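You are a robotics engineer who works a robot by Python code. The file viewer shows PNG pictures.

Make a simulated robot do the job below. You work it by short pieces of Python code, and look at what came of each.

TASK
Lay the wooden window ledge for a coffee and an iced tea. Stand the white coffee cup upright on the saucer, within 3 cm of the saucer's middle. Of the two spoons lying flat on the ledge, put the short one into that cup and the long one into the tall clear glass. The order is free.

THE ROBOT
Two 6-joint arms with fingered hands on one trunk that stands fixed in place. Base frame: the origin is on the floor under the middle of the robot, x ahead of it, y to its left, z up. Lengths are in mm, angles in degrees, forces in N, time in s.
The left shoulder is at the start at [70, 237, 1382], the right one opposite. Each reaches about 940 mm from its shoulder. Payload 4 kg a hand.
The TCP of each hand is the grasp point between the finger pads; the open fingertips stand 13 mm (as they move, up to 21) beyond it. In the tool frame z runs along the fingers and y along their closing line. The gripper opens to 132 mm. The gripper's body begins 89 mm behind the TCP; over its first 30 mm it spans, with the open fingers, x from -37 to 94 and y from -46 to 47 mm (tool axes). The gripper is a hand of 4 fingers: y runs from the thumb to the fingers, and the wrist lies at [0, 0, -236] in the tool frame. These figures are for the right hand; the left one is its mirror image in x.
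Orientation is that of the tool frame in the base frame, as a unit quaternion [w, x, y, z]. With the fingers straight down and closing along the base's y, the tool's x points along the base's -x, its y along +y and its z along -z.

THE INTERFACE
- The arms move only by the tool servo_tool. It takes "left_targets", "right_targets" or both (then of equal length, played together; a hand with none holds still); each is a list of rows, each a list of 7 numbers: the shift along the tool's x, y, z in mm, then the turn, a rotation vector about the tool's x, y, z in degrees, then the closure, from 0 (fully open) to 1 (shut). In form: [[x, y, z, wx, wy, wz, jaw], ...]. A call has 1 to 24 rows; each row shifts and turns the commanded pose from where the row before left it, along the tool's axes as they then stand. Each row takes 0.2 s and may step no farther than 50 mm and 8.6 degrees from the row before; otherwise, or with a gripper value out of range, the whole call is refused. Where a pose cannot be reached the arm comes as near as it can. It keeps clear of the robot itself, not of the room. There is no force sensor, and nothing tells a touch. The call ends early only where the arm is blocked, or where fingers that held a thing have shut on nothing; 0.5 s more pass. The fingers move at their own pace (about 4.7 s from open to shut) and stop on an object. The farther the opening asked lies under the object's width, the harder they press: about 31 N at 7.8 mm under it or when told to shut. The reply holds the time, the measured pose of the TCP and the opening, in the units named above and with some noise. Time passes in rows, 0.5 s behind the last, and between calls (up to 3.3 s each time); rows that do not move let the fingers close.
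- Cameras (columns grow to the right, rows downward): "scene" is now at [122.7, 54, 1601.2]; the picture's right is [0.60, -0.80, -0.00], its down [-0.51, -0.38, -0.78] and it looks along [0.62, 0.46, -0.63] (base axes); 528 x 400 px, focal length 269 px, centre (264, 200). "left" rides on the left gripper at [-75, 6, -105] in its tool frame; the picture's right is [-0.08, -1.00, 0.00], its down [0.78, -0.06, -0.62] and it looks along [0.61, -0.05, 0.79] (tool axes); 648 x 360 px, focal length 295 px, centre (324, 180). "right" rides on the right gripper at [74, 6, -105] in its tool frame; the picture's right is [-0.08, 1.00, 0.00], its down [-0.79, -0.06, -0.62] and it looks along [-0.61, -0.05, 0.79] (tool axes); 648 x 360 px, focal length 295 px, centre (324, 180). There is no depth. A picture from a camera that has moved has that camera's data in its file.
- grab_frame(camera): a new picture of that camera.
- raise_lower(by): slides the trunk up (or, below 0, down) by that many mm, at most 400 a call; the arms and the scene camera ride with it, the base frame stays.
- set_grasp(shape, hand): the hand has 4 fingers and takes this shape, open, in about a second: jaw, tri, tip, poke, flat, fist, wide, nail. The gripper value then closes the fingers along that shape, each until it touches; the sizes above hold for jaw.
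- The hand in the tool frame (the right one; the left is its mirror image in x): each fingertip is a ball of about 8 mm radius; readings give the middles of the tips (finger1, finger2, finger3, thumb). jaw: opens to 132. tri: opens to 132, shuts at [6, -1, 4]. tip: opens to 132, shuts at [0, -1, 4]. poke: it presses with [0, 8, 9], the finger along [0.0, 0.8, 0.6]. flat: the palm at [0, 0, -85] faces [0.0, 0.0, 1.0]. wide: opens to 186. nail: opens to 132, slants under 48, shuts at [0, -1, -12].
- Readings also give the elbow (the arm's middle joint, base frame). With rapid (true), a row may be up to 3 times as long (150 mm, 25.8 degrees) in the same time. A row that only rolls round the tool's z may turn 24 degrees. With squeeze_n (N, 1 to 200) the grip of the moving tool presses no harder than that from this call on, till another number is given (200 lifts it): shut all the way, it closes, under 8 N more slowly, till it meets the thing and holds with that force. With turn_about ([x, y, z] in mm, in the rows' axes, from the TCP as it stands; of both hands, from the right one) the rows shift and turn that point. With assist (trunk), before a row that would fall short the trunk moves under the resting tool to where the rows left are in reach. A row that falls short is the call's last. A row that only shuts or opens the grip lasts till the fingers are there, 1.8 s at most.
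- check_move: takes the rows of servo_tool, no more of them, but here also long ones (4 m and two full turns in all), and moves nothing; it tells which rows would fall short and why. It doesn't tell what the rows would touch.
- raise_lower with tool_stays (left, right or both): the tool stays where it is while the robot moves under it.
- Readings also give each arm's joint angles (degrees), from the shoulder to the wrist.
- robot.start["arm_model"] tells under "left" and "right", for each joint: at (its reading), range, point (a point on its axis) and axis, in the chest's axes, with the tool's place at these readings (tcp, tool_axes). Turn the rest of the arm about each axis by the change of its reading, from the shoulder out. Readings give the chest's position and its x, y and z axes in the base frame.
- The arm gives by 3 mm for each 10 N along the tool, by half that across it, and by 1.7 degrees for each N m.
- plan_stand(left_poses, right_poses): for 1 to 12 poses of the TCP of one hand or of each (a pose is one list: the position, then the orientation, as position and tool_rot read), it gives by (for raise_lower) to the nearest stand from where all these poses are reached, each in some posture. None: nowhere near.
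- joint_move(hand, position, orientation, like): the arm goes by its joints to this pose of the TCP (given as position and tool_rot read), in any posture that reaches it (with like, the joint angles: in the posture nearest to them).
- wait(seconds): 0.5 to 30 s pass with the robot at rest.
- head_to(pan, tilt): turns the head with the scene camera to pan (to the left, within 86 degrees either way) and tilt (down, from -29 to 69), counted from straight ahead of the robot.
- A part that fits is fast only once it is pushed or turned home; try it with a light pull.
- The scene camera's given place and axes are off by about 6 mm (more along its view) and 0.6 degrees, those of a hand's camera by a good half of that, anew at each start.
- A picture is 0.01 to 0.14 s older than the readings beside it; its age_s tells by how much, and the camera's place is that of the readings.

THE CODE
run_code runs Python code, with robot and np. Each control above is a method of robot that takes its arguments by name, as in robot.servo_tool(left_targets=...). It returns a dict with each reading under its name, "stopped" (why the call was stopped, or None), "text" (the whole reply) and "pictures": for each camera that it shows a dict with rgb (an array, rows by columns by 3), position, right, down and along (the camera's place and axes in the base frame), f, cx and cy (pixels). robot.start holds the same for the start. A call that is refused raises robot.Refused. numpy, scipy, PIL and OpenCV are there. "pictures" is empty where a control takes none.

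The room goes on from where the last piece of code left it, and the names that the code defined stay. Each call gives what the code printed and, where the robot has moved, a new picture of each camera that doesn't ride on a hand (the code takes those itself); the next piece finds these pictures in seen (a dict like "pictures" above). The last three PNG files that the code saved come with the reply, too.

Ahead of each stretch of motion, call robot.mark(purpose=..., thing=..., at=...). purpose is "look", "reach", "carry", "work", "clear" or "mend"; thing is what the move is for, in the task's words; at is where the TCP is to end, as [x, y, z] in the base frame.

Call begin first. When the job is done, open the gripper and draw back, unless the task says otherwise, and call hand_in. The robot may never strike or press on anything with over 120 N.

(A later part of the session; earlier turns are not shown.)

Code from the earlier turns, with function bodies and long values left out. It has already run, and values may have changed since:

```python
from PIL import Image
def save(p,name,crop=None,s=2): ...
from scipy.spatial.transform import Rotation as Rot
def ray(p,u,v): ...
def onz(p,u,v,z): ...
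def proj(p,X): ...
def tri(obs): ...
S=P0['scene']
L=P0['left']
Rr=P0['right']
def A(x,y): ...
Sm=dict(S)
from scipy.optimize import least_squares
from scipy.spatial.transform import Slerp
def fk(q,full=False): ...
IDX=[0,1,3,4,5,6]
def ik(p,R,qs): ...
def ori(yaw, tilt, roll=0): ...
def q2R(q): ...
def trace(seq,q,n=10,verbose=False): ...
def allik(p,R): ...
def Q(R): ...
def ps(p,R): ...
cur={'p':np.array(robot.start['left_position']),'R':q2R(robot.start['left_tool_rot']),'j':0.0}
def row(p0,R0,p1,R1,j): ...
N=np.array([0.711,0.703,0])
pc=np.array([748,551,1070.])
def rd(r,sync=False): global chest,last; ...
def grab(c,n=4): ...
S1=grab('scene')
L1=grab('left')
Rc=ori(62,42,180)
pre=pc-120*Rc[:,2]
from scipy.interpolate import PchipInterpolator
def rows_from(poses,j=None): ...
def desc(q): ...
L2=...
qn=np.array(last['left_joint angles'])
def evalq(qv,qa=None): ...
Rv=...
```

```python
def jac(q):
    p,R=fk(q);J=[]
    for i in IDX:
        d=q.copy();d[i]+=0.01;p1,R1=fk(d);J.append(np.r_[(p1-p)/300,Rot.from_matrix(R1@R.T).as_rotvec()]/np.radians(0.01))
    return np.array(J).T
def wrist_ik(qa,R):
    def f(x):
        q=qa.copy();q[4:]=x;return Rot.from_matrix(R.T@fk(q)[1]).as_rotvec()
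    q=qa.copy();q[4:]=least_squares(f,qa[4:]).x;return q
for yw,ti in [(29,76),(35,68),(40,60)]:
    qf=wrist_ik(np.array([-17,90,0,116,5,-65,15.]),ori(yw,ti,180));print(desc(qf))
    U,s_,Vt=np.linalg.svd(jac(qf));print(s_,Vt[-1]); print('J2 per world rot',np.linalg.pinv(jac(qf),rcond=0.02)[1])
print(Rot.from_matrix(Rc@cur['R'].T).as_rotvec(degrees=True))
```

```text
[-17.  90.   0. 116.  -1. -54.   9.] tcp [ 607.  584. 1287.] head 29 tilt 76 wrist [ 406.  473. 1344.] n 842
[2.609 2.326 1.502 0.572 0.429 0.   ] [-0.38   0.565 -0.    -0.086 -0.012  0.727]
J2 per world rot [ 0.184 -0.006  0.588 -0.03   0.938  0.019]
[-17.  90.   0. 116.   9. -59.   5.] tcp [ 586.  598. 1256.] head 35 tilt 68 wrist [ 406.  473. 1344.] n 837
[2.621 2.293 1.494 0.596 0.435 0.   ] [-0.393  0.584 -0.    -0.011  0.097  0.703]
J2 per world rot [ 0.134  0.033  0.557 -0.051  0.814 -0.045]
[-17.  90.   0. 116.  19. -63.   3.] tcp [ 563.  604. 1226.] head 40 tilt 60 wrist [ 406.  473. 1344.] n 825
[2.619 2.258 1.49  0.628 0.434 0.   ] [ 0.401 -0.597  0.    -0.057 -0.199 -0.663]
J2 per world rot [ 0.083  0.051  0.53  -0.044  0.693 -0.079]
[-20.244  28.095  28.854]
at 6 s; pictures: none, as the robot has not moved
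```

```python
from scipy.optimize import brentq
def arm_q(j2,bend,wz):
    f=lambda j1: fk(np.array([j1,j2,0,bend,0,0,0.]),True)[2][5][2]-wz
    return np.array([brentq(f,-75,50),j2,0,bend,0,-60,0.])
def foldpath(z1,z2,n=24,off=0,span=12,head=22,verbose=False):
    w=fk(qn,True)[2][5]
    ks=[0,.25,.55,.75,1]
    sp=PchipInterpolator(ks,[[qn[1],qn[3],w[2]],[90+span,116,z1],[90-span,116,z2],[50,115,z2+5],[24,106,max(z2+30,1310)]])
    sl=Slerp([0,.25,.55,1],Rot.from_matrix([cur['R'],ori(head,78,180),ori(head,78,180),ori(40,62,180)]))
    out=[];qq=[];qp=qn
    for s in np.linspace(0,1,n+1)[1:]:
        q=arm_q(*sp(s));q[4:]=qp[4:];q=wrist_ik(q,sl(s).as_matrix());qp=q;p,R=fk(q)
        out.append((p+off*np.array([0.9,-0.35,-0.25]),R));qq.append(q)
        if verbose: print(desc(q))
    return out,qq
foldpath(1340,1250,verbose=True)
for z1,z2 in [(1325,1325),(1340,1250),(1380,1230)]:
    for off in (-3,0,3,6):
        ps_,qq=foldpath(z1,z2,off=off)
        print(z1,z2,off,robot.check_move(left_targets=rows_from(ps_))['text'].split('\n')[0][:230])
```

```text
[-41. 129.   0. 115.  -1. -61.  58.] tcp [ 641.  533. 1274.] head 28 tilt 76 wrist [ 438.  427. 1331.] n 831
[-37. 122.   0. 115.  -4. -59.  52.] tcp [ 636.  543. 1281.] head 26 tilt 77 wrist [ 430.  440. 1335.] n 833
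[-34. 117.   0. 115.  -6. -56.  45.] tcp [ 631.  549. 1285.] head 25 tilt 77 wrist [ 422.  450. 1338.] n 834
[-31. 111.   0. 116.  -8. -54.  39.] tcp [ 627.  553. 1288.] head 24 tilt 77 wrist [ 416.  458. 1339.] n 834
[-28. 106.   0. 116.  -9. -52.  33.] tcp [ 624.  554. 1290.] head 23 tilt 78 wrist [ 412.  464. 1340.] n 833
[-26. 102.   0. 116.  -9. -50.  27.] tcp [ 623.  554. 1291.] head 22 tilt 78 wrist [ 409.  468. 1340.] n 832
[-24.  98.   0. 116.  -9. -49.  23.] tcp [ 620.  557. 1286.] head 22 tilt 78 wrist [ 405.  470. 1335.] n 832
[-24.  95.   0. 116. -11. -49.  21.] tcp [ 614.  558. 1274.] head 22 tilt 78 wrist [ 400.  472. 1323.] n 829
[-25.  92.   0. 116. -14. -49.  20.] tcp [ 607.  559. 1257.] head 22 tilt 78 wrist [ 392.  473. 1306.] n 824
[-26.  89.   0. 116. -17. -49.  20.] tcp [ 598.  559. 1238.] head 22 tilt 78 wrist [ 383.  473. 1288.] n 818
[-27.  86.   0. 116. -20. -49.  20.] tcp [ 589.  559. 1221.] head 22 tilt 78 wrist [ 374.  472. 1270.] n 811
[-28.  83.   0. 116. -22. -49.  18.] tcp [ 582.  557. 1208.] head 22 tilt 78 wrist [ 367.  471. 1257.] n 805
[-26.  79.   0. 116. -22. -48.  15.] tcp [ 579.  555. 1201.] head 22 tilt 78 wrist [ 365.  468. 1250.] n 802
[-23.  74.   0. 116. -19. -48.   7.] tcp [ 580.  555. 1196.] head 23 tilt 77 wrist [ 369.  464. 1250.] n 802
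[-19.  68.   0. 116. -15. -48.  -2.] tcp [ 583.  553. 1191.] head 25 tilt 75 wrist [ 375.  457. 1251.] n 803
[-14.  62.   0. 116. -11. -50. -12.] tcp [ 588.  548. 1186.] head 27 tilt 74 wrist [ 384.  447. 1252.] n 803
[-10.  56.   0. 115.  -9. -53. -20.] tcp [ 594.  541. 1182.] head 28 tilt 72 wrist [ 395.  434. 1253.] n 802
[ -6.  50.   0. 115.  -8. -56. -26.] tcp [ 599.  533. 1178.] head 30 tilt 71 wrist [ 405.  422. 1255.] n 800
[ -3.  45.   0. 114.  -8. -60. -31.] tcp [ 606.  525. 1175.] head 31 tilt 69 wrist [ 417.  410. 1258.] n 800
[  1.  40.   0. 113.  -8. -63. -36.] tcp [ 615.  519. 1176.] head 33 tilt 68 wrist [ 432.  399. 1265.] n 802
[  6.  36.   0. 112.  -9. -66. -41.] tcp [ 627.  512. 1179.] head 35 tilt 66 wrist [ 449.  388. 1274.] n 806
[ 10.  32.   0. 110. -11. -70. -44.] tcp [ 639.  505. 1184.] head 37 tilt 65 wrist [ 467.  378. 1284.] n 810
[ 14.  28.   0. 108. -13. -73. -48.] tcp [ 652.  498. 1191.] head 38 tilt 63 wrist [ 486.  367. 1297.] n 813
[ 19.  24.   0. 106. -15. -76. -50.] tcp [ 664.  490. 1199.] head 40 tilt 62 wrist [ 504.  356. 1310.] n 817
1325 1325 -3 left hand would fall short: row 8 (row 8: the arm can't take that pose from this posture; short by 4.0 mm and 0.0 degrees; another posture of the arm reaches the last pose; with assist the robot looks for a place from which the ro
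1325 1325 0 every row is in reach
1325 1325 3 left hand would fall short: row 22, 23, 24 (row 22: joint 2 at its end (1 is at the shoulder); short by 6.0 mm and 1.0 degrees; another posture of the arm reaches the last pose; with assist the robot looks for a place from which t
1325 1325 6 left hand would fall short: row 22, 23, 24 (row 22: joint 2 at its end (1 is at the shoulder); short by 8.0 mm and 1.0 degrees; another posture of the arm reaches the last pose; with assist the robot looks for a place from which t
1340 1250 -3 left hand would fall short: row 8, 10, 11 (row 8: the arm can't take that pose from this posture; short by 13.0 mm and 0.0 degrees; another posture of the arm reaches the last pose; with assist the robot looks for a place from whi
1340 1250 0 every row is in reach
1340 1250 3 left hand would fall short: row 22, 23, 24 (row 22: joint 2 at its end (1 is at the shoulder); short by 8.0 mm and 1.0 degrees; another posture of the arm reaches the last pose; with assist the robot looks for a place from which t
1340 1250 6 left hand would fall short: row 22, 23, 24 (row 22: joint 2 at its end (1 is at the shoulder); short by 9.0 mm and 1.0 degrees; another posture of the arm reaches the last pose; with assist the robot looks for a place from which t
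1380 1230 -3 left hand would fall short: row 10, 11, 12 (row 10: the arm can't take that pose from this posture; short by 33.0 mm and 0.0 degrees; another posture of the arm reaches the last pose; with assist the robot looks for a place from w
1380 1230 0 every row is in reach
1380 1230 3 left hand would fall short: row 22, 23, 24 (row 22: joint 2 at its end (1 is at the shoulder); short by 9.0 mm and 1.0 degrees; another posture of the arm reaches the last pose; with assist the robot looks for a place from which t
1380 1230 6 left hand would fall short: row 22, 23, 24 (row 22: joint 2 at its end (1 is at the shoulder); short by 11.0 mm and 1.0 degrees; another posture of the arm reaches the last pose; with assist the robot looks for a place from which
at 6 s; pictures: scene
```

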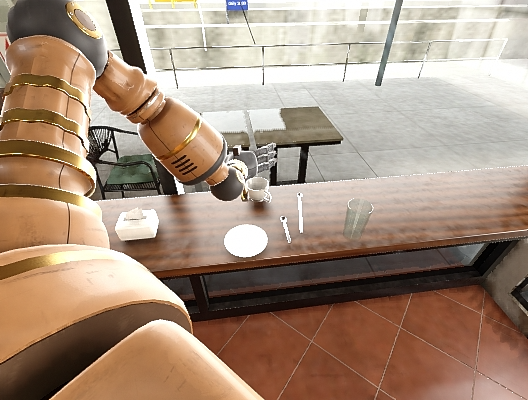

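```python
for z1,z2 in [(1325,1325),(1325,1280),(1340,1250)]:
    print(z1,z2,[(off,robot.check_move(left_targets=rows_from(foldpath(z1,z2,off=off)[0]))['text'].split('\n')[0][:40].replace('left hand would fall short:','')) for off in (-2.5,-2,-1.5,-1,-.5,0,.5,1,1.5,2)])
```

```text
1325 1325 [(-2.5, 'every row is in reach'), (-2, 'every row is in reach'), (-1.5, 'every row is in reach'), (-1, 'every row is in reach'), (-0.5, 'every row is in reach'), (0, 'every row is in reach'), (0.5, 'every row is in reach'), (1, ' row 22, 23, '), (1.5, ' row 22, 23, '), (2, ' row 22, 23, ')]
1325 1280 [(-2.5, ' row 8 (row 8'), (-2, ' row 9 (row 9'), (-1.5, ' row 10 (row '), (-1, 'every row is in reach'), (-0.5, 'every row is in reach'), (0, 'every row is in reach'), (0.5, 'every row is in reach'), (1, ' row 22, 23, '), (1.5, ' row 22, 23, '), (2, ' row 22, 23, ')]
1340 1250 [(-2.5, ' row 8, 10 (r'), (-2, ' row 10 (row '), (-1.5, ' row 10 (row '), (-1, 'every row is in reach'), (-0.5, 'every row is in reach'), (0, 'every row is in reach'), (0.5, 'every row is in reach'), (1, ' row 22, 23, '), (1.5, ' row 22, 23, '), (2, ' row 22, 23, ')]
at 6 s; pictures: scene
```

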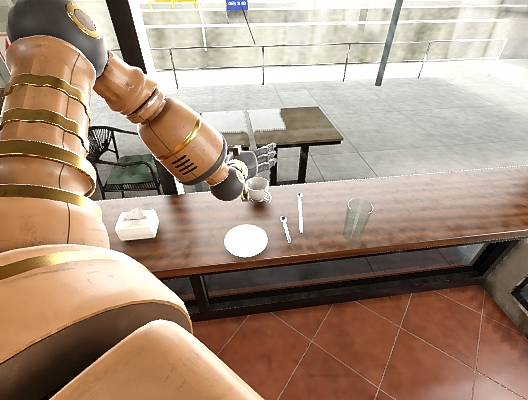

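```python
def play(poses,j=None,check=True,**kw):
    rw=rows_from(poses,j);r=None
    for i in range(0,len(rw),24):
        ch=rw[i:i+24]
        if check:
            t=robot.check_move(left_targets=ch)['text']
            if not t.startswith('every row'): print('CHECK',t);return None
        r=robot.servo_tool(left_targets=ch,**kw)
        k=min(i+24,len(rw))-1
        cur['p'],cur['R'],cur['j']=np.array(poses[k][0],float),poses[k][1],ch[-1][6]
        if r['stopped'] or 'short' in r['text']:
            print(r['text']);rd(r);return None
    rd(r);return r
ps_,qq=foldpath(1340,1250,off=-0.3)
robot.mark(purpose='reach',thing='white coffee cup',at=[748,551,1070])
r=play(ps_[:16])
```

```text
t 10.8 stopped None p [ 587.   546.4 1186.6] dp [-0.3 -1.6  0.3] dR [0.  0.1 0.1] w 131.8 q [-14.6, 62.0, 0.0, 116.2, -11.8, -50.9, -11.0] chest [0.5, -0.8, 1446.8]
 tips [[-23.3, 74.4, 5.2], [-0.3, 74.0, 5.2], [22.6, 74.0, 5.1], [0.0, -75.8, 4.6]]
at 11 s; pictures: scene
```

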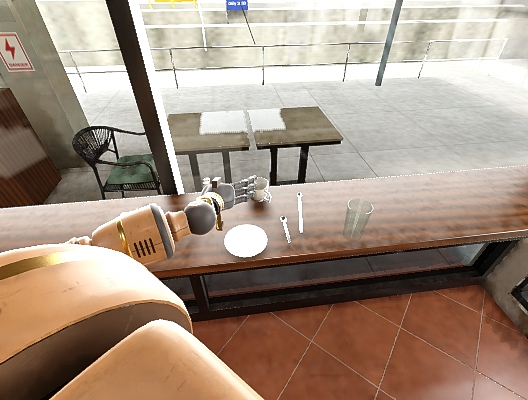

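```python
from scipy.ndimage import gaussian_filter1d
def path(wps,v=35,w=7.5,sm=0.05,ramp=2.0):
    # polyline through the waypoints, corners rounded, eased at both ends
    P=[cur['p']]+[np.array(a,float) for a,_ in wps];Rs=[cur['R']]+[b for _,b in wps]
    c=[0]
    for i in range(1,len(P)): c.append(c[-1]+max(1e-3,np.linalg.norm(P[i]-P[i-1])/v,np.degrees(Rot.from_matrix(Rs[i-1].T@Rs[i]).magnitude())/w))
    c=np.array(c);M=600;u=np.linspace(0,c[-1],M)
    X=np.stack([np.interp(u,c,np.array(P)[:,k]) for k in range(3)],1)
    qs=Slerp(c,Rot.from_matrix(Rs))(np.clip(u,0,c[-1])).as_quat()
    for i in range(1,M):
        if qs[i]@qs[i-1]<0: qs[i]*=-1
    Y=np.c_[X,qs]
    if len(wps)>1 and sm>0:
        Yp=np.r_[2*Y[0]-Y[:0:-1],Y,2*Y[-1]-Y[-2::-1]]
        Y=gaussian_filter1d(Yp,sm*M,axis=0)[M-1:2*M-1]
    RR=Rot.from_quat(Y[:,3:])
    ds=np.maximum(np.linalg.norm(np.diff(Y[:,:3],axis=0),axis=1)/v,np.degrees((RR[:-1].inv()*RR[1:]).magnitude())/w)+1e-9
    s=np.r_[0,np.cumsum(ds)];n=1
    while True:
        k=np.arange(n);pr=np.minimum(1,np.minimum(k+1,n-k)/(ramp+1))
        if pr.sum()>=s[-1]: break
        n+=1
    t=np.cumsum(pr)/pr.sum()*s[-1]
    Z_=np.stack([np.interp(t,s,Y[:,k]) for k in range(7)],1)
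    return [(z[:3],Rot.from_quat(z[3:]).as_matrix()) for z in Z_]
pre=pc-135*Rc[:,2]+[-3,-6,-8]
r=play(path([(pre,Rc)],v=30,w=6))
L3=grab('left');S3=grab('scene');r3=last;save(L3,'a.png');save(S3,'b.png',(180,130,400,290),5)
```

```text
t 13.3 stopped None p [ 701.6  463.9 1162.3] dp [-1.  -1.3 -0. ] dR [-0.2  0.2  0. ] w 131.8 q [38.8, 11.5, 0.0, 81.0, -25.2, -94.4, -41.2] chest [0.2, -0.7, 1446.8]
 tips [[-23.3, 74.4, 5.2], [-0.3, 74.0, 5.2], [22.6, 74.0, 5.1], [0.0, -75.8, 4.6]]
at 13 s; pictures: scene, a.png, b.png
```

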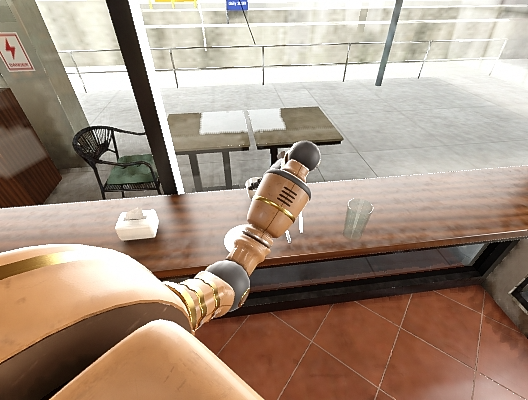

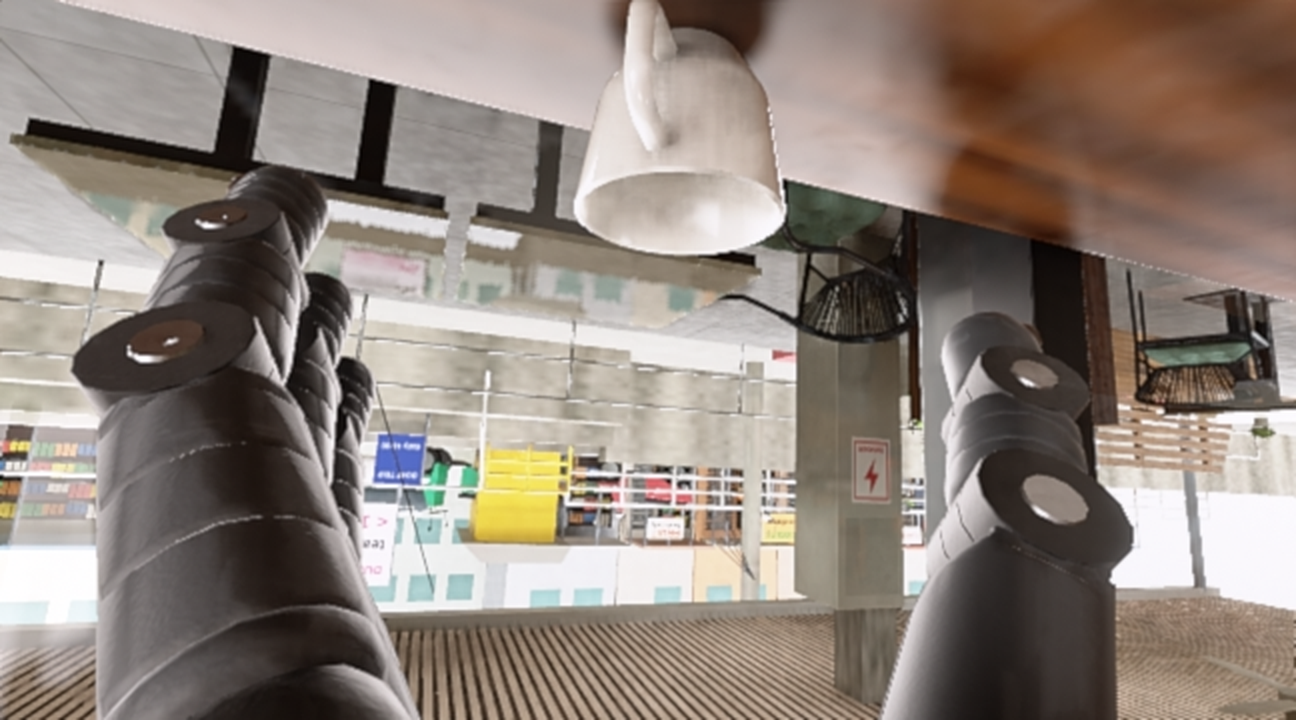

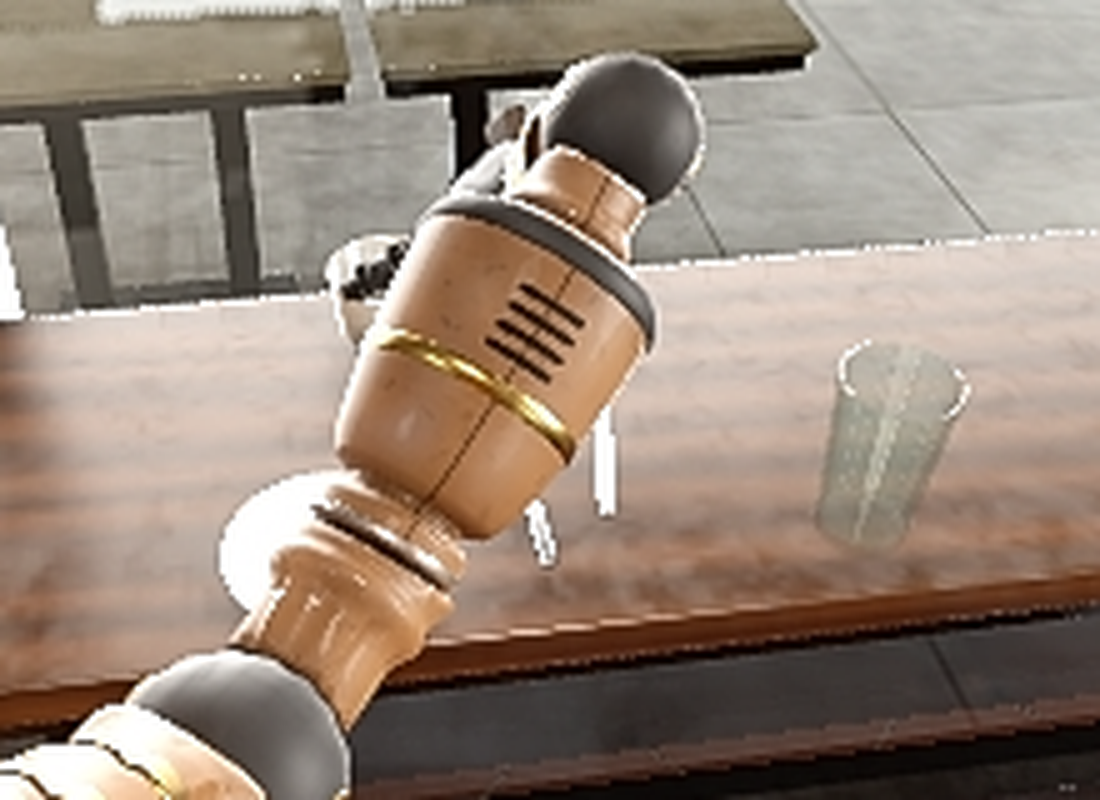

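```python
save(L3,'a.png',(270,0,410,140),8)
save(S1,'b.png',(215,165,315,265),11)
```

```text
at 13 s; pictures: a.png, b.png
```

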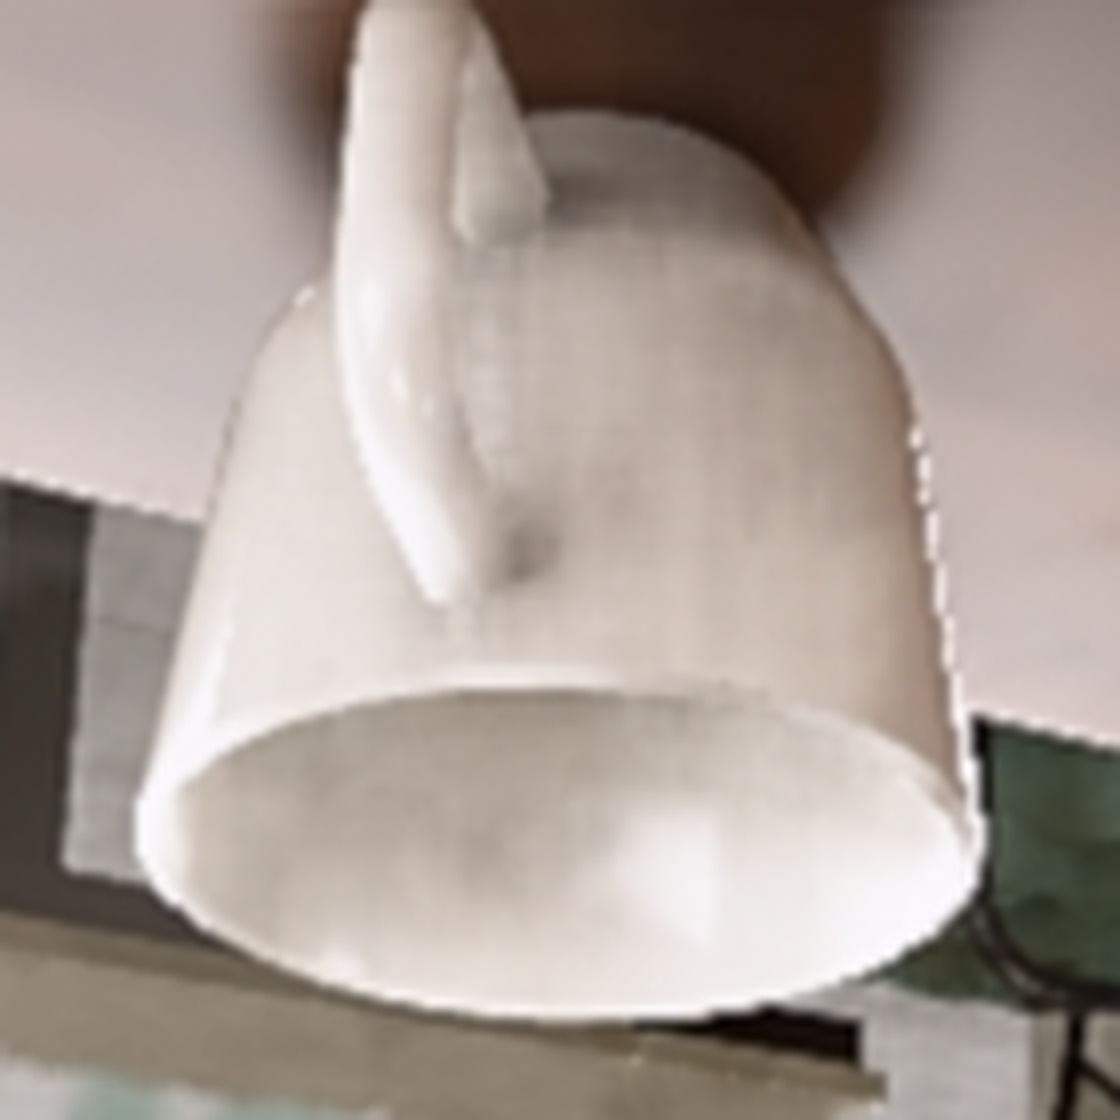

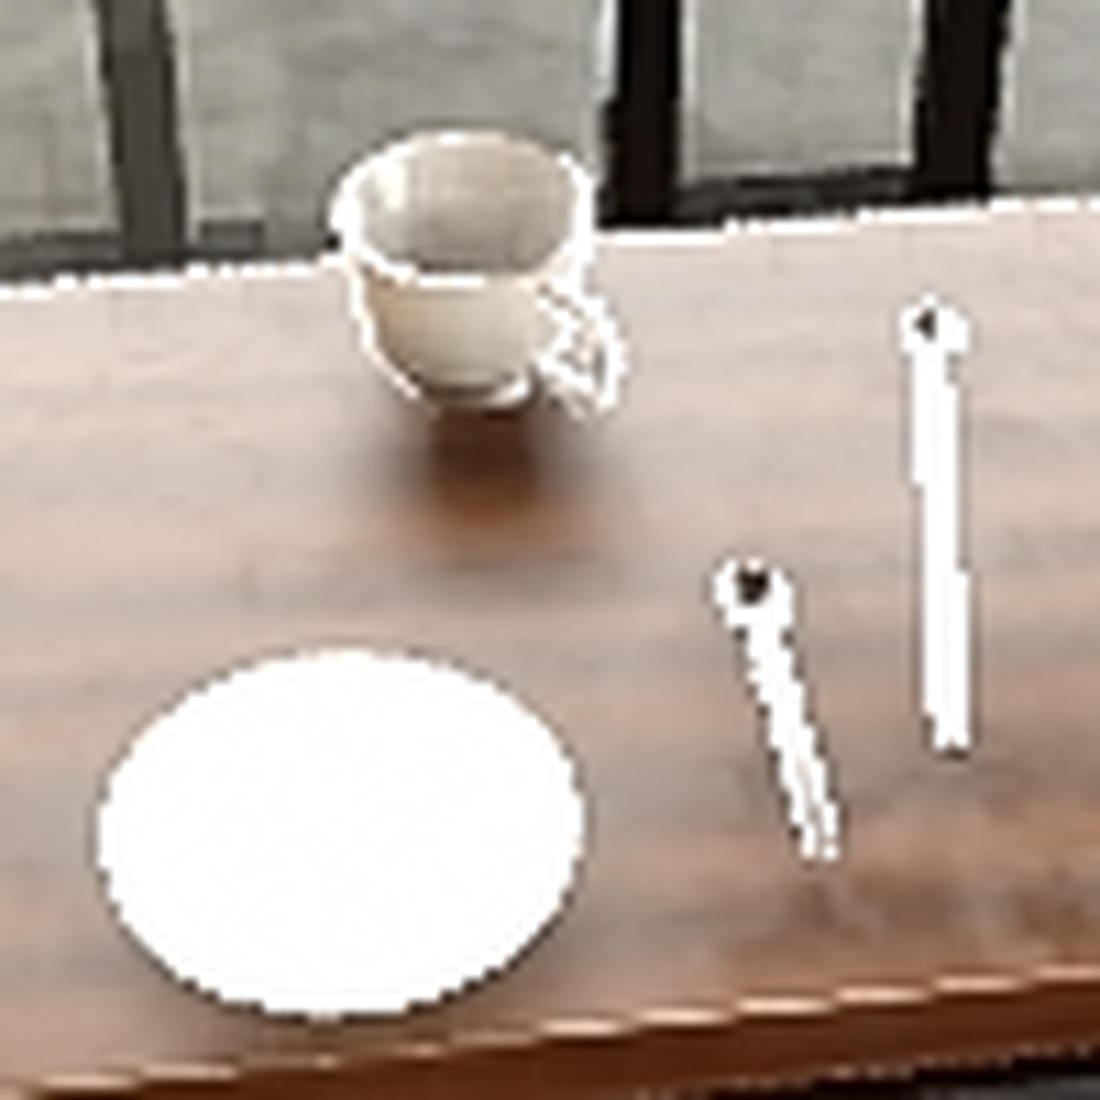

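```python
from PIL import ImageDraw
def overlay(p,name,crop,s,pts=(),circ=(),lines=()):
    im=Image.fromarray(p['rgb']).crop(crop);im=im.resize((int(im.width*s),int(im.height*s)),Image.LANCZOS);d=ImageDraw.Draw(im)
    f=lambda X:(proj(p,X)-crop[:2])*s
    for X in pts:
        u,v=f(X);d.line([u-6,v,u+6,v],fill='red');d.line([u,v-6,u,v+6],fill='red')
    for X,rad in circ:
        dd=np.array(X)-p['position'];dd/=np.linalg.norm(dd);e1=np.cross(dd,[0.1,0.2,1]);e1/=np.linalg.norm(e1);e2=np.cross(dd,e1)
        d.line([tuple(f(X+rad*(np.cos(t)*e1+np.sin(t)*e2))) for t in np.linspace(0,6.3,40)],fill='lime')
    for l in lines: d.line([tuple(f(X)) for X in l],fill='cyan')
    im.save(name)
def tips(r,h='left'): return [np.array(r[h+'_position'])+q2R(r[h+'_tool_rot'])@t for t in np.array(r[h+'_fingertips'])]
overlay(Sm,'a.png',(120,60,220,125),12,circ=[(t,8) for t in tips(robot.start)])
overlay(L3,'b.png',(0,0,648,360),2,circ=[(t,8) for t in tips(r3)])
```

```text
at 13 s; pictures: a.png, b.png
```

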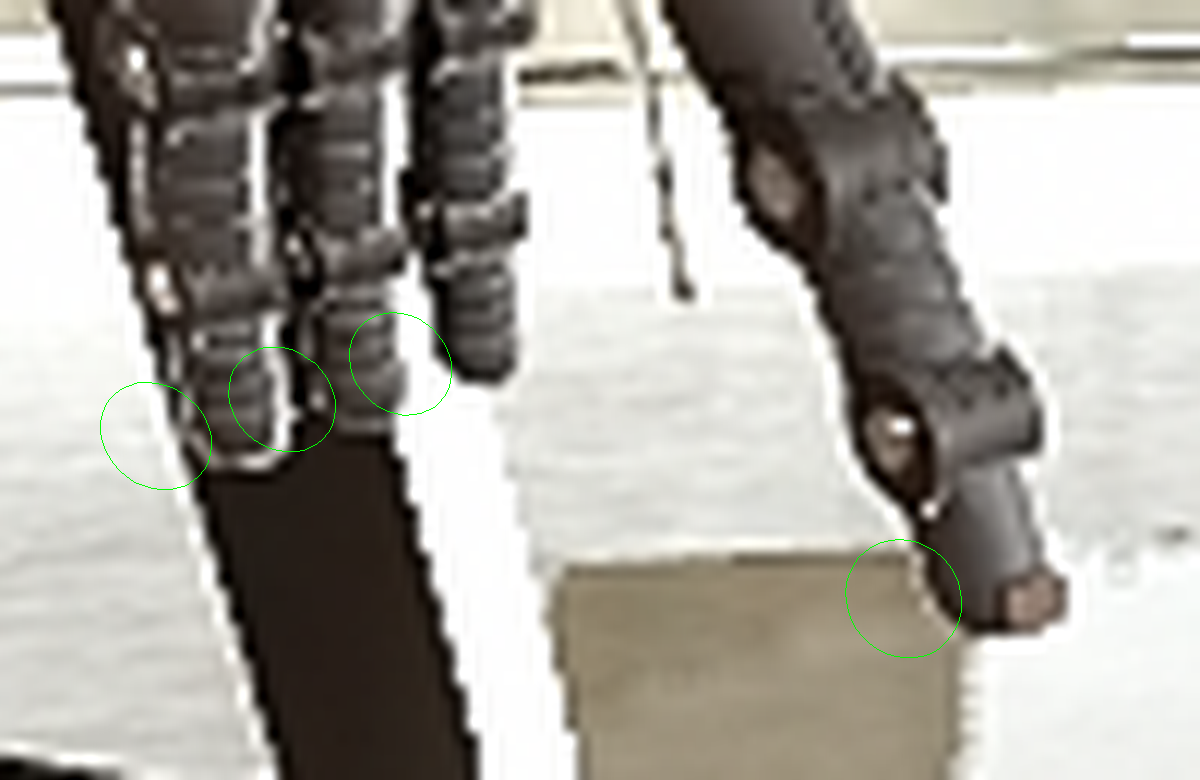

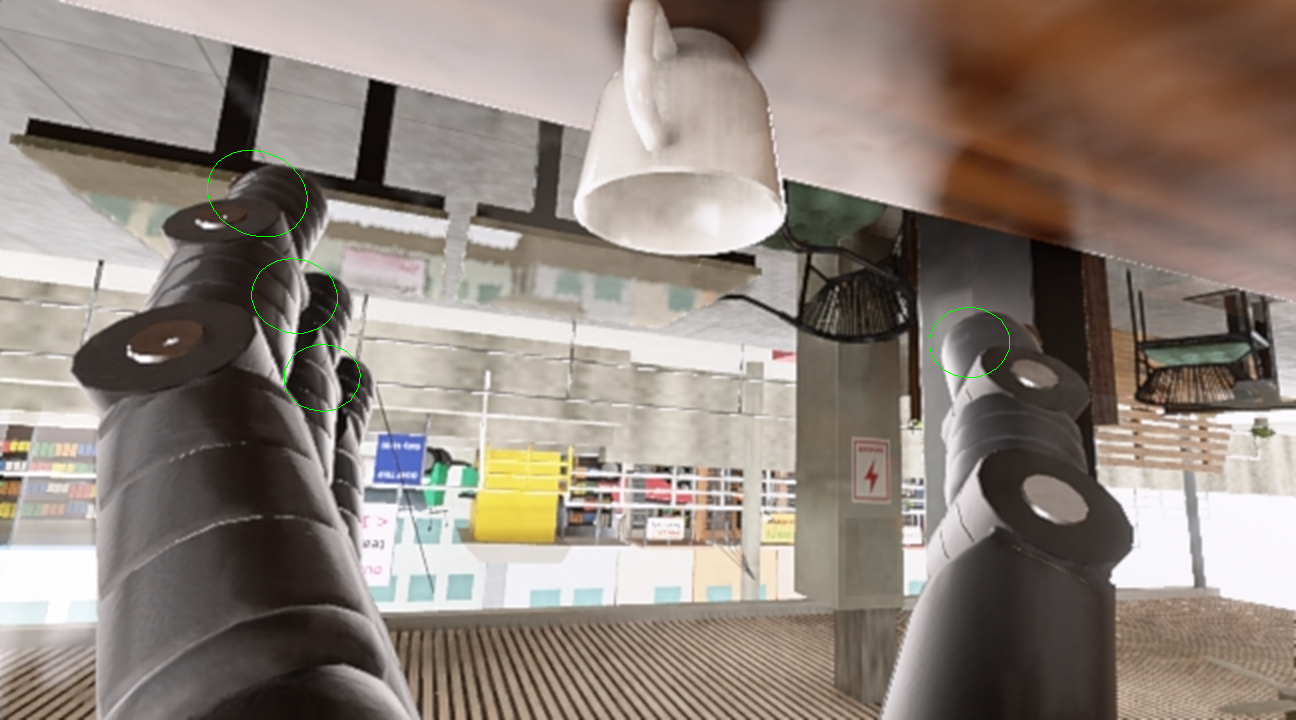

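```python
def corr(p,c):
    B=np.c_[p['right'],p['down'],p['along']];B2=B@Rot.from_rotvec(np.radians(c[3:6])).as_matrix()
    q=dict(p);q['position']=np.array(p['position'])+B@c[:3];q['right'],q['down'],q['along']=B2.T;return q
def T(pts,x0,y0,s): return [(x0+x/s,y0+y/s) for x,y in pts]
IM={'S':(Sm,0),'S1':(S1,0),'L':(L,1),'L1':(L1,1),'L2':(L2,1),'L3':(L3,1),'R':(Rr,2)}
t0=tips(robot.start);t3=tips(r3)
KNOWN=[('S',t0[i],uv,1.0) for i,uv in zip((2,1,0,3),T([(235,414),(358,378),(477,338),(980,580)],120,60,12))]+[('L3',t3[i],uv,2.0) for i,uv in enumerate(T([(280,207),(312,308),(339,389),(981,348)],0,0,2))]
PTS={'tb1':[('S',150,222.75),('L',191.25,27.5),('L1',204,20)],
'tb2':[('S',107.5,213),('L',140.5,80.5),('L1',160,67.5)],
'slot':[('S',140,201.5),('L',146.2,21.2)],
'tabNR':[('S',861/2.5,325/2.5),('L3',5,69),('S1',855/2.5,345/2.5)],
'sgBR':[('S',77/2.5,157/2.5),('L3',425.5,218.5)],'sgTR':[('S',29/2.5,58/2.5),('L3',427,250.5)],
'blL':[('S1',566/2.5,27/2.5),('L3',213.5,217),('L2',393,53)],'blR':[('S1',619/2.5,25/2.5),('L3',188.5,217),('L2',371,51)]}
EDGE={'front':{'S':[(136.25,258.5),(400,140+543/6)],'S1':T([(0,1090),(1100,976)],215,165,11),'L':[(177.5,160),(342.5,3.75)],'R':[(475,280),(612.5,212.5)]},
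'far':{'S':[A(0,233),A(1200,140)],'S1':T([(0,287),(1100,200)],215,165,11),'L3':T([(0,473),(1120,750)],270,0,8)+[(30,1.5),(640,148.5)]}}
CIRC={'cup':([748,545,1095,42],{'L3':T([(135,822),(190,918),(350,990),(570,1021),(780,1000),(930,940),(987,848)],270,0,8)+T([(540,672)],270,0,8),
 'S':T([(112,225),(412,215),(262,143),(262,309),(165,168),(365,168)],235,150,12),'S1':T([(336,210),(594,205),(462,131),(462,287)],215,165,11)}),
'saucer':([549,442,1038,69],{'S':[A(131,515),A(410,512),A(275,417),A(268,616)],'S1':T([(97,840),(585,820),(345,650),(340,1017),(180,700),(510,695),(180,972),(510,958)],215,165,11)}),
'foot':([748,545,1023,24],{'L3':T([(520,115),(600,108),(690,128),(760,175)],270,0,8),'S':T([(275,462)],235,150,12),'S1':T([(470,408)],215,165,11)}),
'grim':([784,187,1148,38],{'S':T([(237,230),(320,150),(450,165),(580,222),(634,290),(565,365),(400,352),(272,295)],335,170,14)}),
'gfoot':([784,187,1023,28],{'S':T([(168,700),(205,760),(275,793),(400,785),(440,730)],335,170,14)})}
ONZ={}
def BA():
    names=list(PTS);cn=list(CIRC)
    x0=np.r_[np.zeros(18),1023,44.7,628,989,np.concatenate([tri([(IM[a][0],u,v) for a,u,v in PTS[n]])[0] for n in names]),np.concatenate([CIRC[n][0] for n in cn])]
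    def un(x):
        return {k:corr(p,x[6*i:6*i+6]) for k,(p,i) in IM.items()},dict(zip(names,x[22:22+3*len(names)].reshape(-1,3))),dict(zip(cn,x[22+3*len(names):].reshape(-1,4)))
    def f(x,det=False):
        C_,P_,K=un(x);o={}
        o['prior']=x[:18]/np.r_[5,5,8,.5,.5,.5,3,3,4,.3,.3,.3,3,3,4,.3,.3,.3]
        o['known']=np.concatenate([(proj(C_[a],X)-uv)/s for a,X,uv,s in KNOWN])
        for n in names: o[n]=np.concatenate([(proj(C_[a],P_[n])-[u,v])/(0.8 if a[0]=='S' else 1.5) for a,u,v in PTS[n]])
        nn=np.array([np.cos(np.radians(x[19])),np.sin(np.radians(x[19])),0])
        def pixres(g,u,v):
            g0=g(u,v);return g0/np.hypot(g(u+.1,v)-g0,g(u,v+.1)-g0)*.1
        for n,dv in (('front',x[20]),('far',x[21])):
            o[n]=np.array([pixres(lambda u,v:onz(C_[a],u,v,x[18])@nn-dv,u,v) for a,l in EDGE[n].items() for u,v in l])
        for n in cn:
            k=K[n];o[n]=np.array([pixres(lambda u,v:np.linalg.norm(onz(C_[a],u,v,k[2])[:2]-k[:2])-k[3],u,v)/(0.7 if a[0]=='S' else 1.2) for a,l in CIRC[n][1].items() for u,v in l])
        o['tie']=np.r_[(K['foot'][:2]-K['cup'][:2])/.5,(K['foot'][2]-x[18])/.5,(K['saucer'][2]-x[18]-16)/4,(K['gfoot'][:2]-K['grim'][:2])/.5,(K['gfoot'][2]-x[18])/.5,[(P_[n][2]-x[18]-h)/s for n,(h,s) in ONZ.items()]]
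        return o if det else np.concatenate(list(o.values()))
    s=least_squares(f,x0,loss='soft_l1',f_scale=2,x_scale='jac');x=s.x
    sd=np.sqrt(np.diag(np.linalg.pinv(s.jac.T@s.jac)))
    print('scene',x[:6],'left',x[6:12],'right',x[12:18]);print('Z,ang,front,far',x[18:22],sd[18:22])
    C_,P_,K=un(x)
    print({k:round(float(np.abs(v).max()),1) for k,v in f(x,True).items()})
    for n in K: print(n,K[n])
    return x,C_,P_,K
X,C_,P_,K=BA();Z=X[18]
for k,(x,y) in {'stip':(503,369),'send':(547,532),'ltip':(605,233),'lend':(619,472)}.items(): print(k,onz(C_['S'],*A(x,y),Z+3))
```

```text
scene [-8.386 -0.785  0.092 -0.378 -0.37  -0.12 ] left [-3.862 -2.585 -0.999 -0.275  0.233  0.336] right [-0.448 -0.915  0.951  0.096 -0.089 -0.07 ]
Z,ang,front,far [1017.735   44.783  632.199  989.625] [2.449 0.285 1.731 3.65 ]
{'prior': 1.7, 'known': 0.5, 'tb1': 1.2, 'tb2': 0.5, 'slot': 0.2, 'tabNR': 1.2, 'sgBR': 0.1, 'sgTR': 0.4, 'blL': 0.7, 'blR': 0.2, 'front': 0.6, 'far': 0.5, 'cup': 0.4, 'saucer': 0.5, 'foot': 0.3, 'grim': 1.0, 'gfoot': 0.4, 'tie': 0.1}
cup [ 737.331  562.315 1088.933   43.203]
saucer [ 540.24   452.922 1033.593   69.509]
foot [ 737.32   562.33  1017.75    21.528]
grim [ 776.416  198.712 1142.927   37.675]
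gfoot [ 776.424  198.677 1017.735   29.729]
stip [ 713.927  429.623 1020.735]
send [ 620.849  340.665 1020.735]
ltip [ 863.143  452.832 1020.735]
lend [ 680.362  334.231 1020.735]
at 13 s; pictures: none, as the robot has not moved
```

```python
cupc=np.r_[K['cup'][:2],Z+45];pg=cupc-7*Rc[:,2]+1.0*Rc[:,1]
robot.mark(purpose='reach',thing='white coffee cup',at=pg.tolist())
ps_=path([(pg-75*Rc[:,2],Rc),(pg,Rc)],v=22)
j=np.linspace(0,0.16,len(ps_))
r=play(ps_+[ps_[-1]],j=list(j)+[1.0],squeeze_n=15)
L4=grab('left');r4=last;save(L4,'a.png')
```

```text
t 20.9 stopped None p [ 734.1  559.8 1066.2] dp [-1.9  2.1 -1.7] dR [-0.1  0.1  0. ] w 21.1 q [42.6, 18.4, 0.0, 55.3, -19.7, -72.9, -36.0] chest [0.3, 0.4, 1446.4]
 tips [[-23.0, 33.8, 4.9], [0.2, -3.3, 2.6], [23.0, -3.5, 2.1], [0.1, -18.2, -0.1]]
at 22 s; pictures: scene, a.png
```

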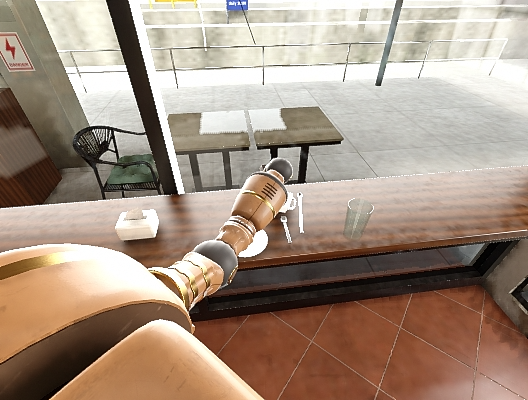

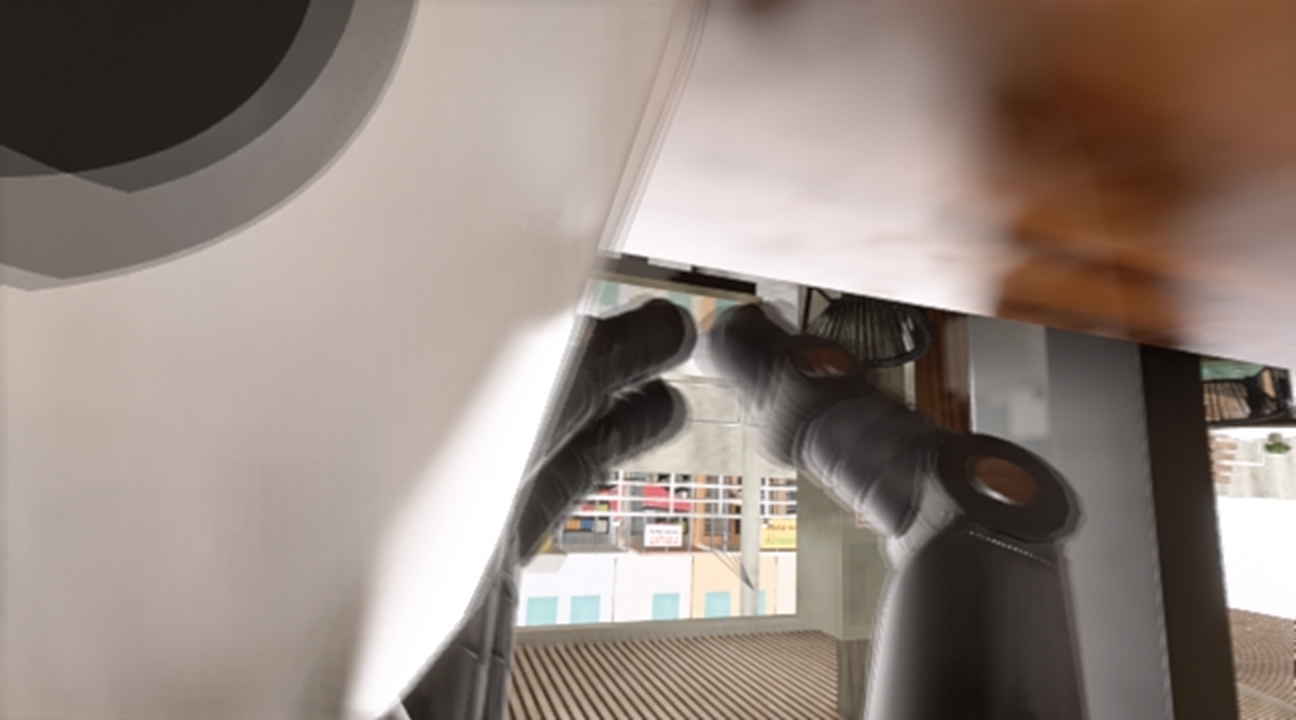

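```python
print(r4['text'])
L5=grab('left',2);S5=grab('scene');save(L5,'a.png');save(S5,'b.png',(230,150,340,260),10)
R5=grab('right');save(R5,'c.png')
rr=robot.grab_frame(camera='left');print(rr['text'])
print(L5['position'])
```

```text
clock: 20.9
left_position: [734.1, 559.8, 1066.2]
left_tool_rot: [-0.184, 0.8, 0.48, 0.308]
left_gripper_width: 21.1
left_shape: jaw
left_fingertips: [[-23.0, 33.8, 4.9], [0.2, -3.3, 2.6], [23.0, -3.5, 2.1], [0.1, -18.2, -0.1]]
left_joint angles: [42.6, 18.4, 0.0, 55.3, -19.7, -72.9, -36.0]
left_elbow: [327.1, 348.5, 1218.0]
right_position: [437.3, -369.1, 1362.3]
right_tool_rot: [0.0, -0.001, 1.0, 0.0]
right_gripper_width: 132.0
right_shape: jaw
right_fingertips: [[23.3, 74.5, 5.2], [0.2, 74.0, 5.3], [-22.6, 73.6, 4.5], [-0.2, -74.1, 4.0]]
right_joint angles: [-5.8, 144.7, 0.0, 117.4, -40.4, 62.4, 107.3]
right_elbow: [129.8, -445.1, 1736.8]
left joints allow a turn about the tool's z of: [130.0, -200.0]
trunk travel left (down, up): [-930.0, 10.0]
chest position: [0.3, 0.4, 1446.4]
chest axes: [[1.0, -0.0003, -0.0006], [0.0003, 1.0, -0.0001], [0.0006, 0.0001, 1.0]]
head pan, tilt: [36.7, 39.1]
taken
[ 679.3   445.25 1095.45]
at 29 s; pictures: a.png, b.png, c.png
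```

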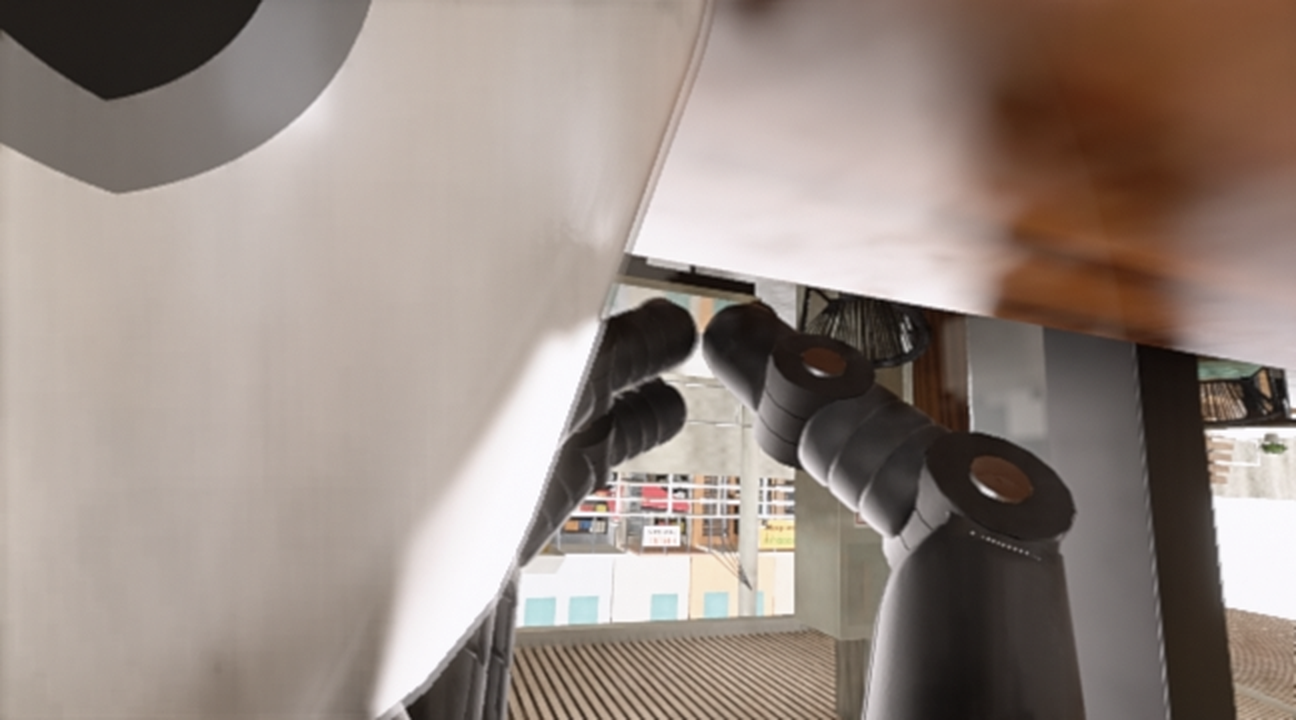

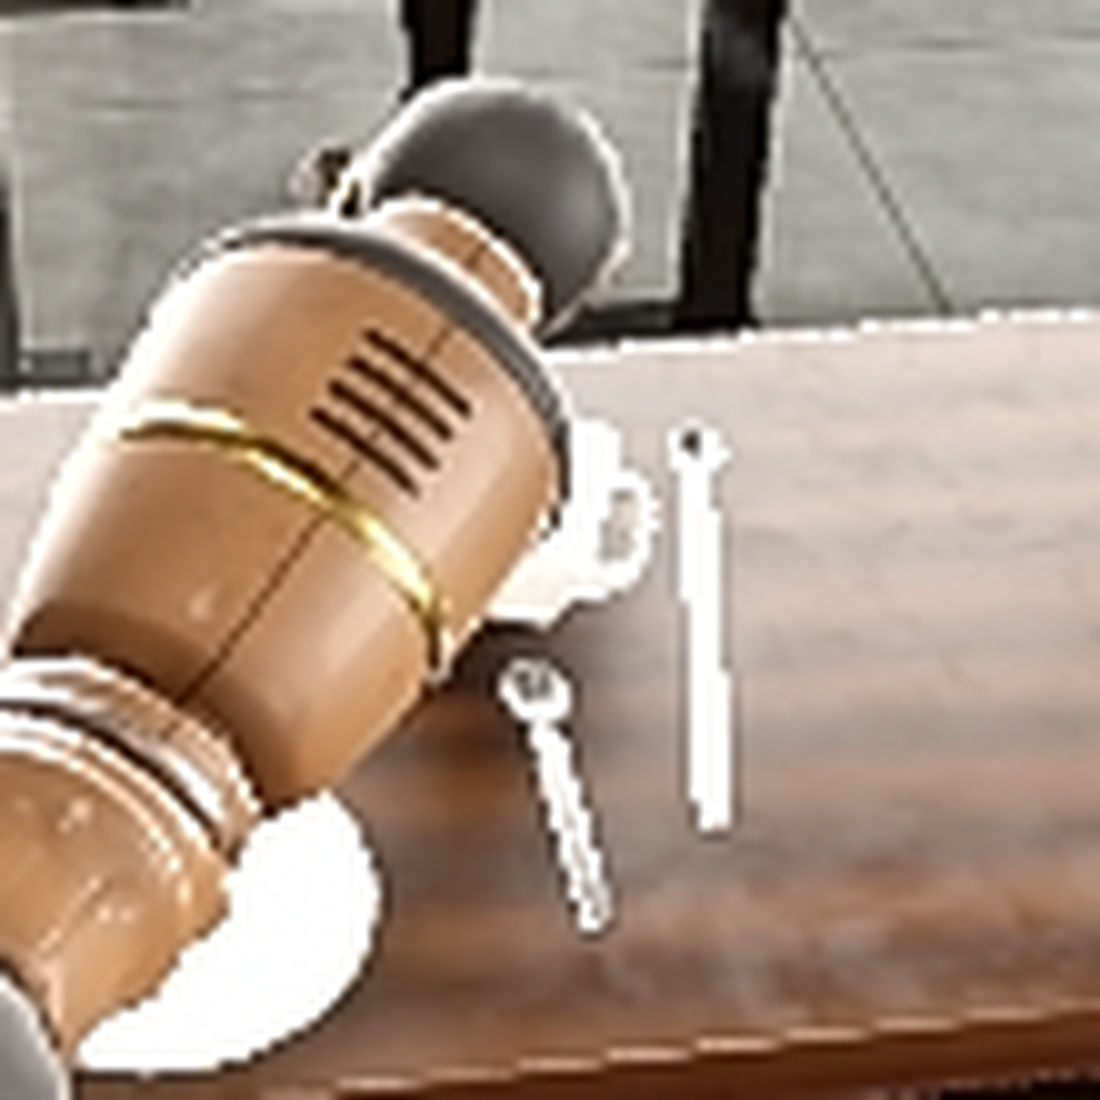

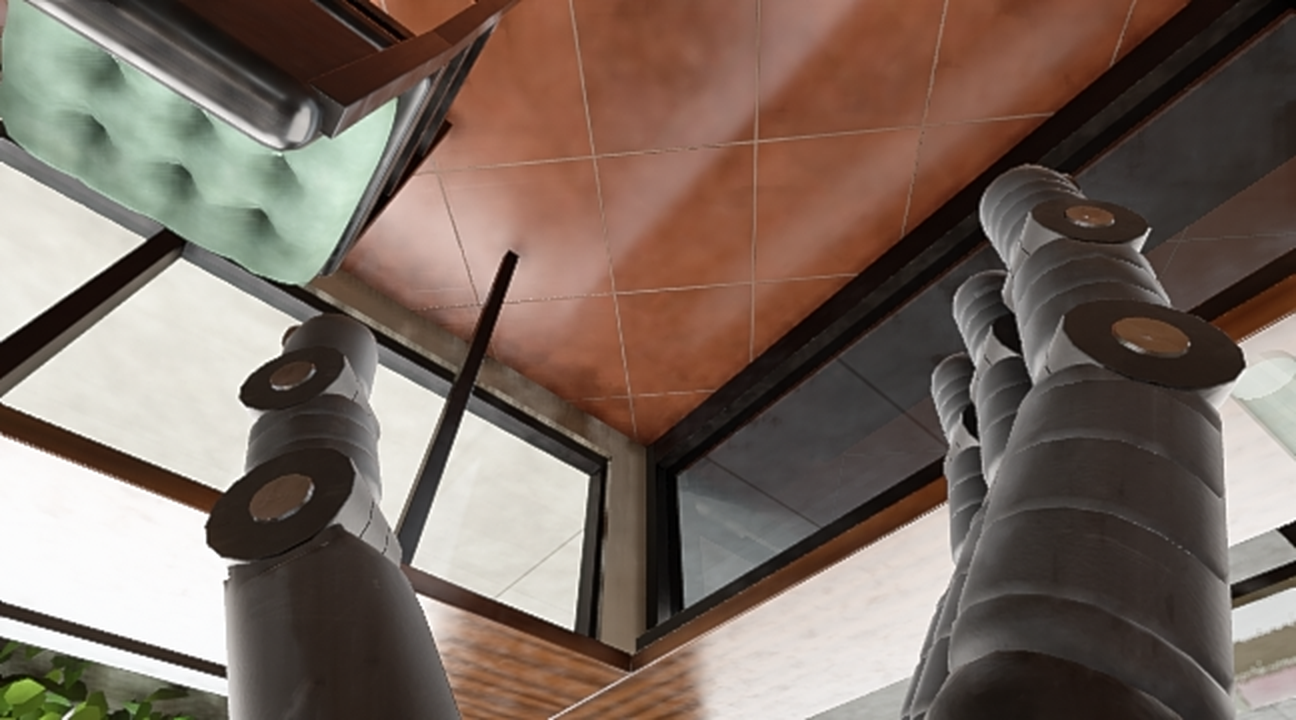

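```python
cS=lambda p:corr(p,X[:6]); cL=lambda p:corr(p,X[6:12]); cR=lambda p:corr(p,X[12:18])
c3=cL(L3);ax=K['cup'][:2]
for u,v in T([(985,840),(960,700),(935,550),(915,420),(895,360),(860,305),(835,270),(810,230),(790,205),(140,800),(200,550),(235,410),(270,330),(320,285)],270,0,8):
    o,d=ray(c3,u,v);t=((ax-o[:2])@d[:2])/(d[:2]@d[:2]);p=o+t*d;print(round(np.linalg.norm(p[:2]-ax),1),round(p[2]-Z,1),end=' | ')
print()
for a_,b_ in [((470,560),(362,312)),((500,200),(350,400)),((390,280),(428,365))]:
    p,e=tri([(c3,*T([a_],270,0,8)[0]),(cS(Sm),*T([b_],235,150,12)[0])]);v=p[:2]-ax;print(np.hypot(*v),np.degrees(np.arctan2(v[1],v[0])),p[2]-Z,e)
r=robot.wait(seconds=0.5);rd(r);r5=r
L5=grab('left',2);S5=grab('scene',8)
save(L5,'a.png');
im=Image.fromarray((255*(S5['rgb']/255.)**2.5).astype(np.uint8)).crop((265,180,310,225)).resize((900,900),Image.BICUBIC);im.save('b.png')
```

```text
42.9 69.6 | 40.3 54.3 | 37.7 37.5 | 35.4 22.6 | 33.3 15.4 | 29.6 8.4 | 26.9 3.9 | 24.2 -1.2 | 22.0 -4.5 | 43.0 68.1 | 38.8 39.8 | 36.1 23.4 | 33.0 13.4 | 28.1 7.1 | 
43.04092409062965 -100.84688504506963 61.10941528939395 [array([-0.2,  0.4]), array([-0. ,  0.1])]
38.33313333937939 -100.63145790907555 25.268074969869872 [array([-0.4,  3.3]), array([0.1, 0.6])]
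70.75102765009241 -100.59227761175345 55.49249552026902 [array([-0.5,  2.7]), array([0.1, 0.5])]
t 31.8 stopped None p [ 733.8  559.9 1066.6] dp [-2.2  2.2 -1.3] dR [ 0.3 -0.  -0.1] w 19.8 q [42.8, 18.3, 0.0, 55.0, -19.8, -73.0, -35.9] chest [0.0, 0.2, 1446.4]
 tips [[-22.8, 33.0, 4.9], [-0.2, -0.3, 2.7], [23.5, -2.7, 1.7], [0.3, -17.8, 0.4]]
at 35 s; pictures: scene, a.png, b.png
```

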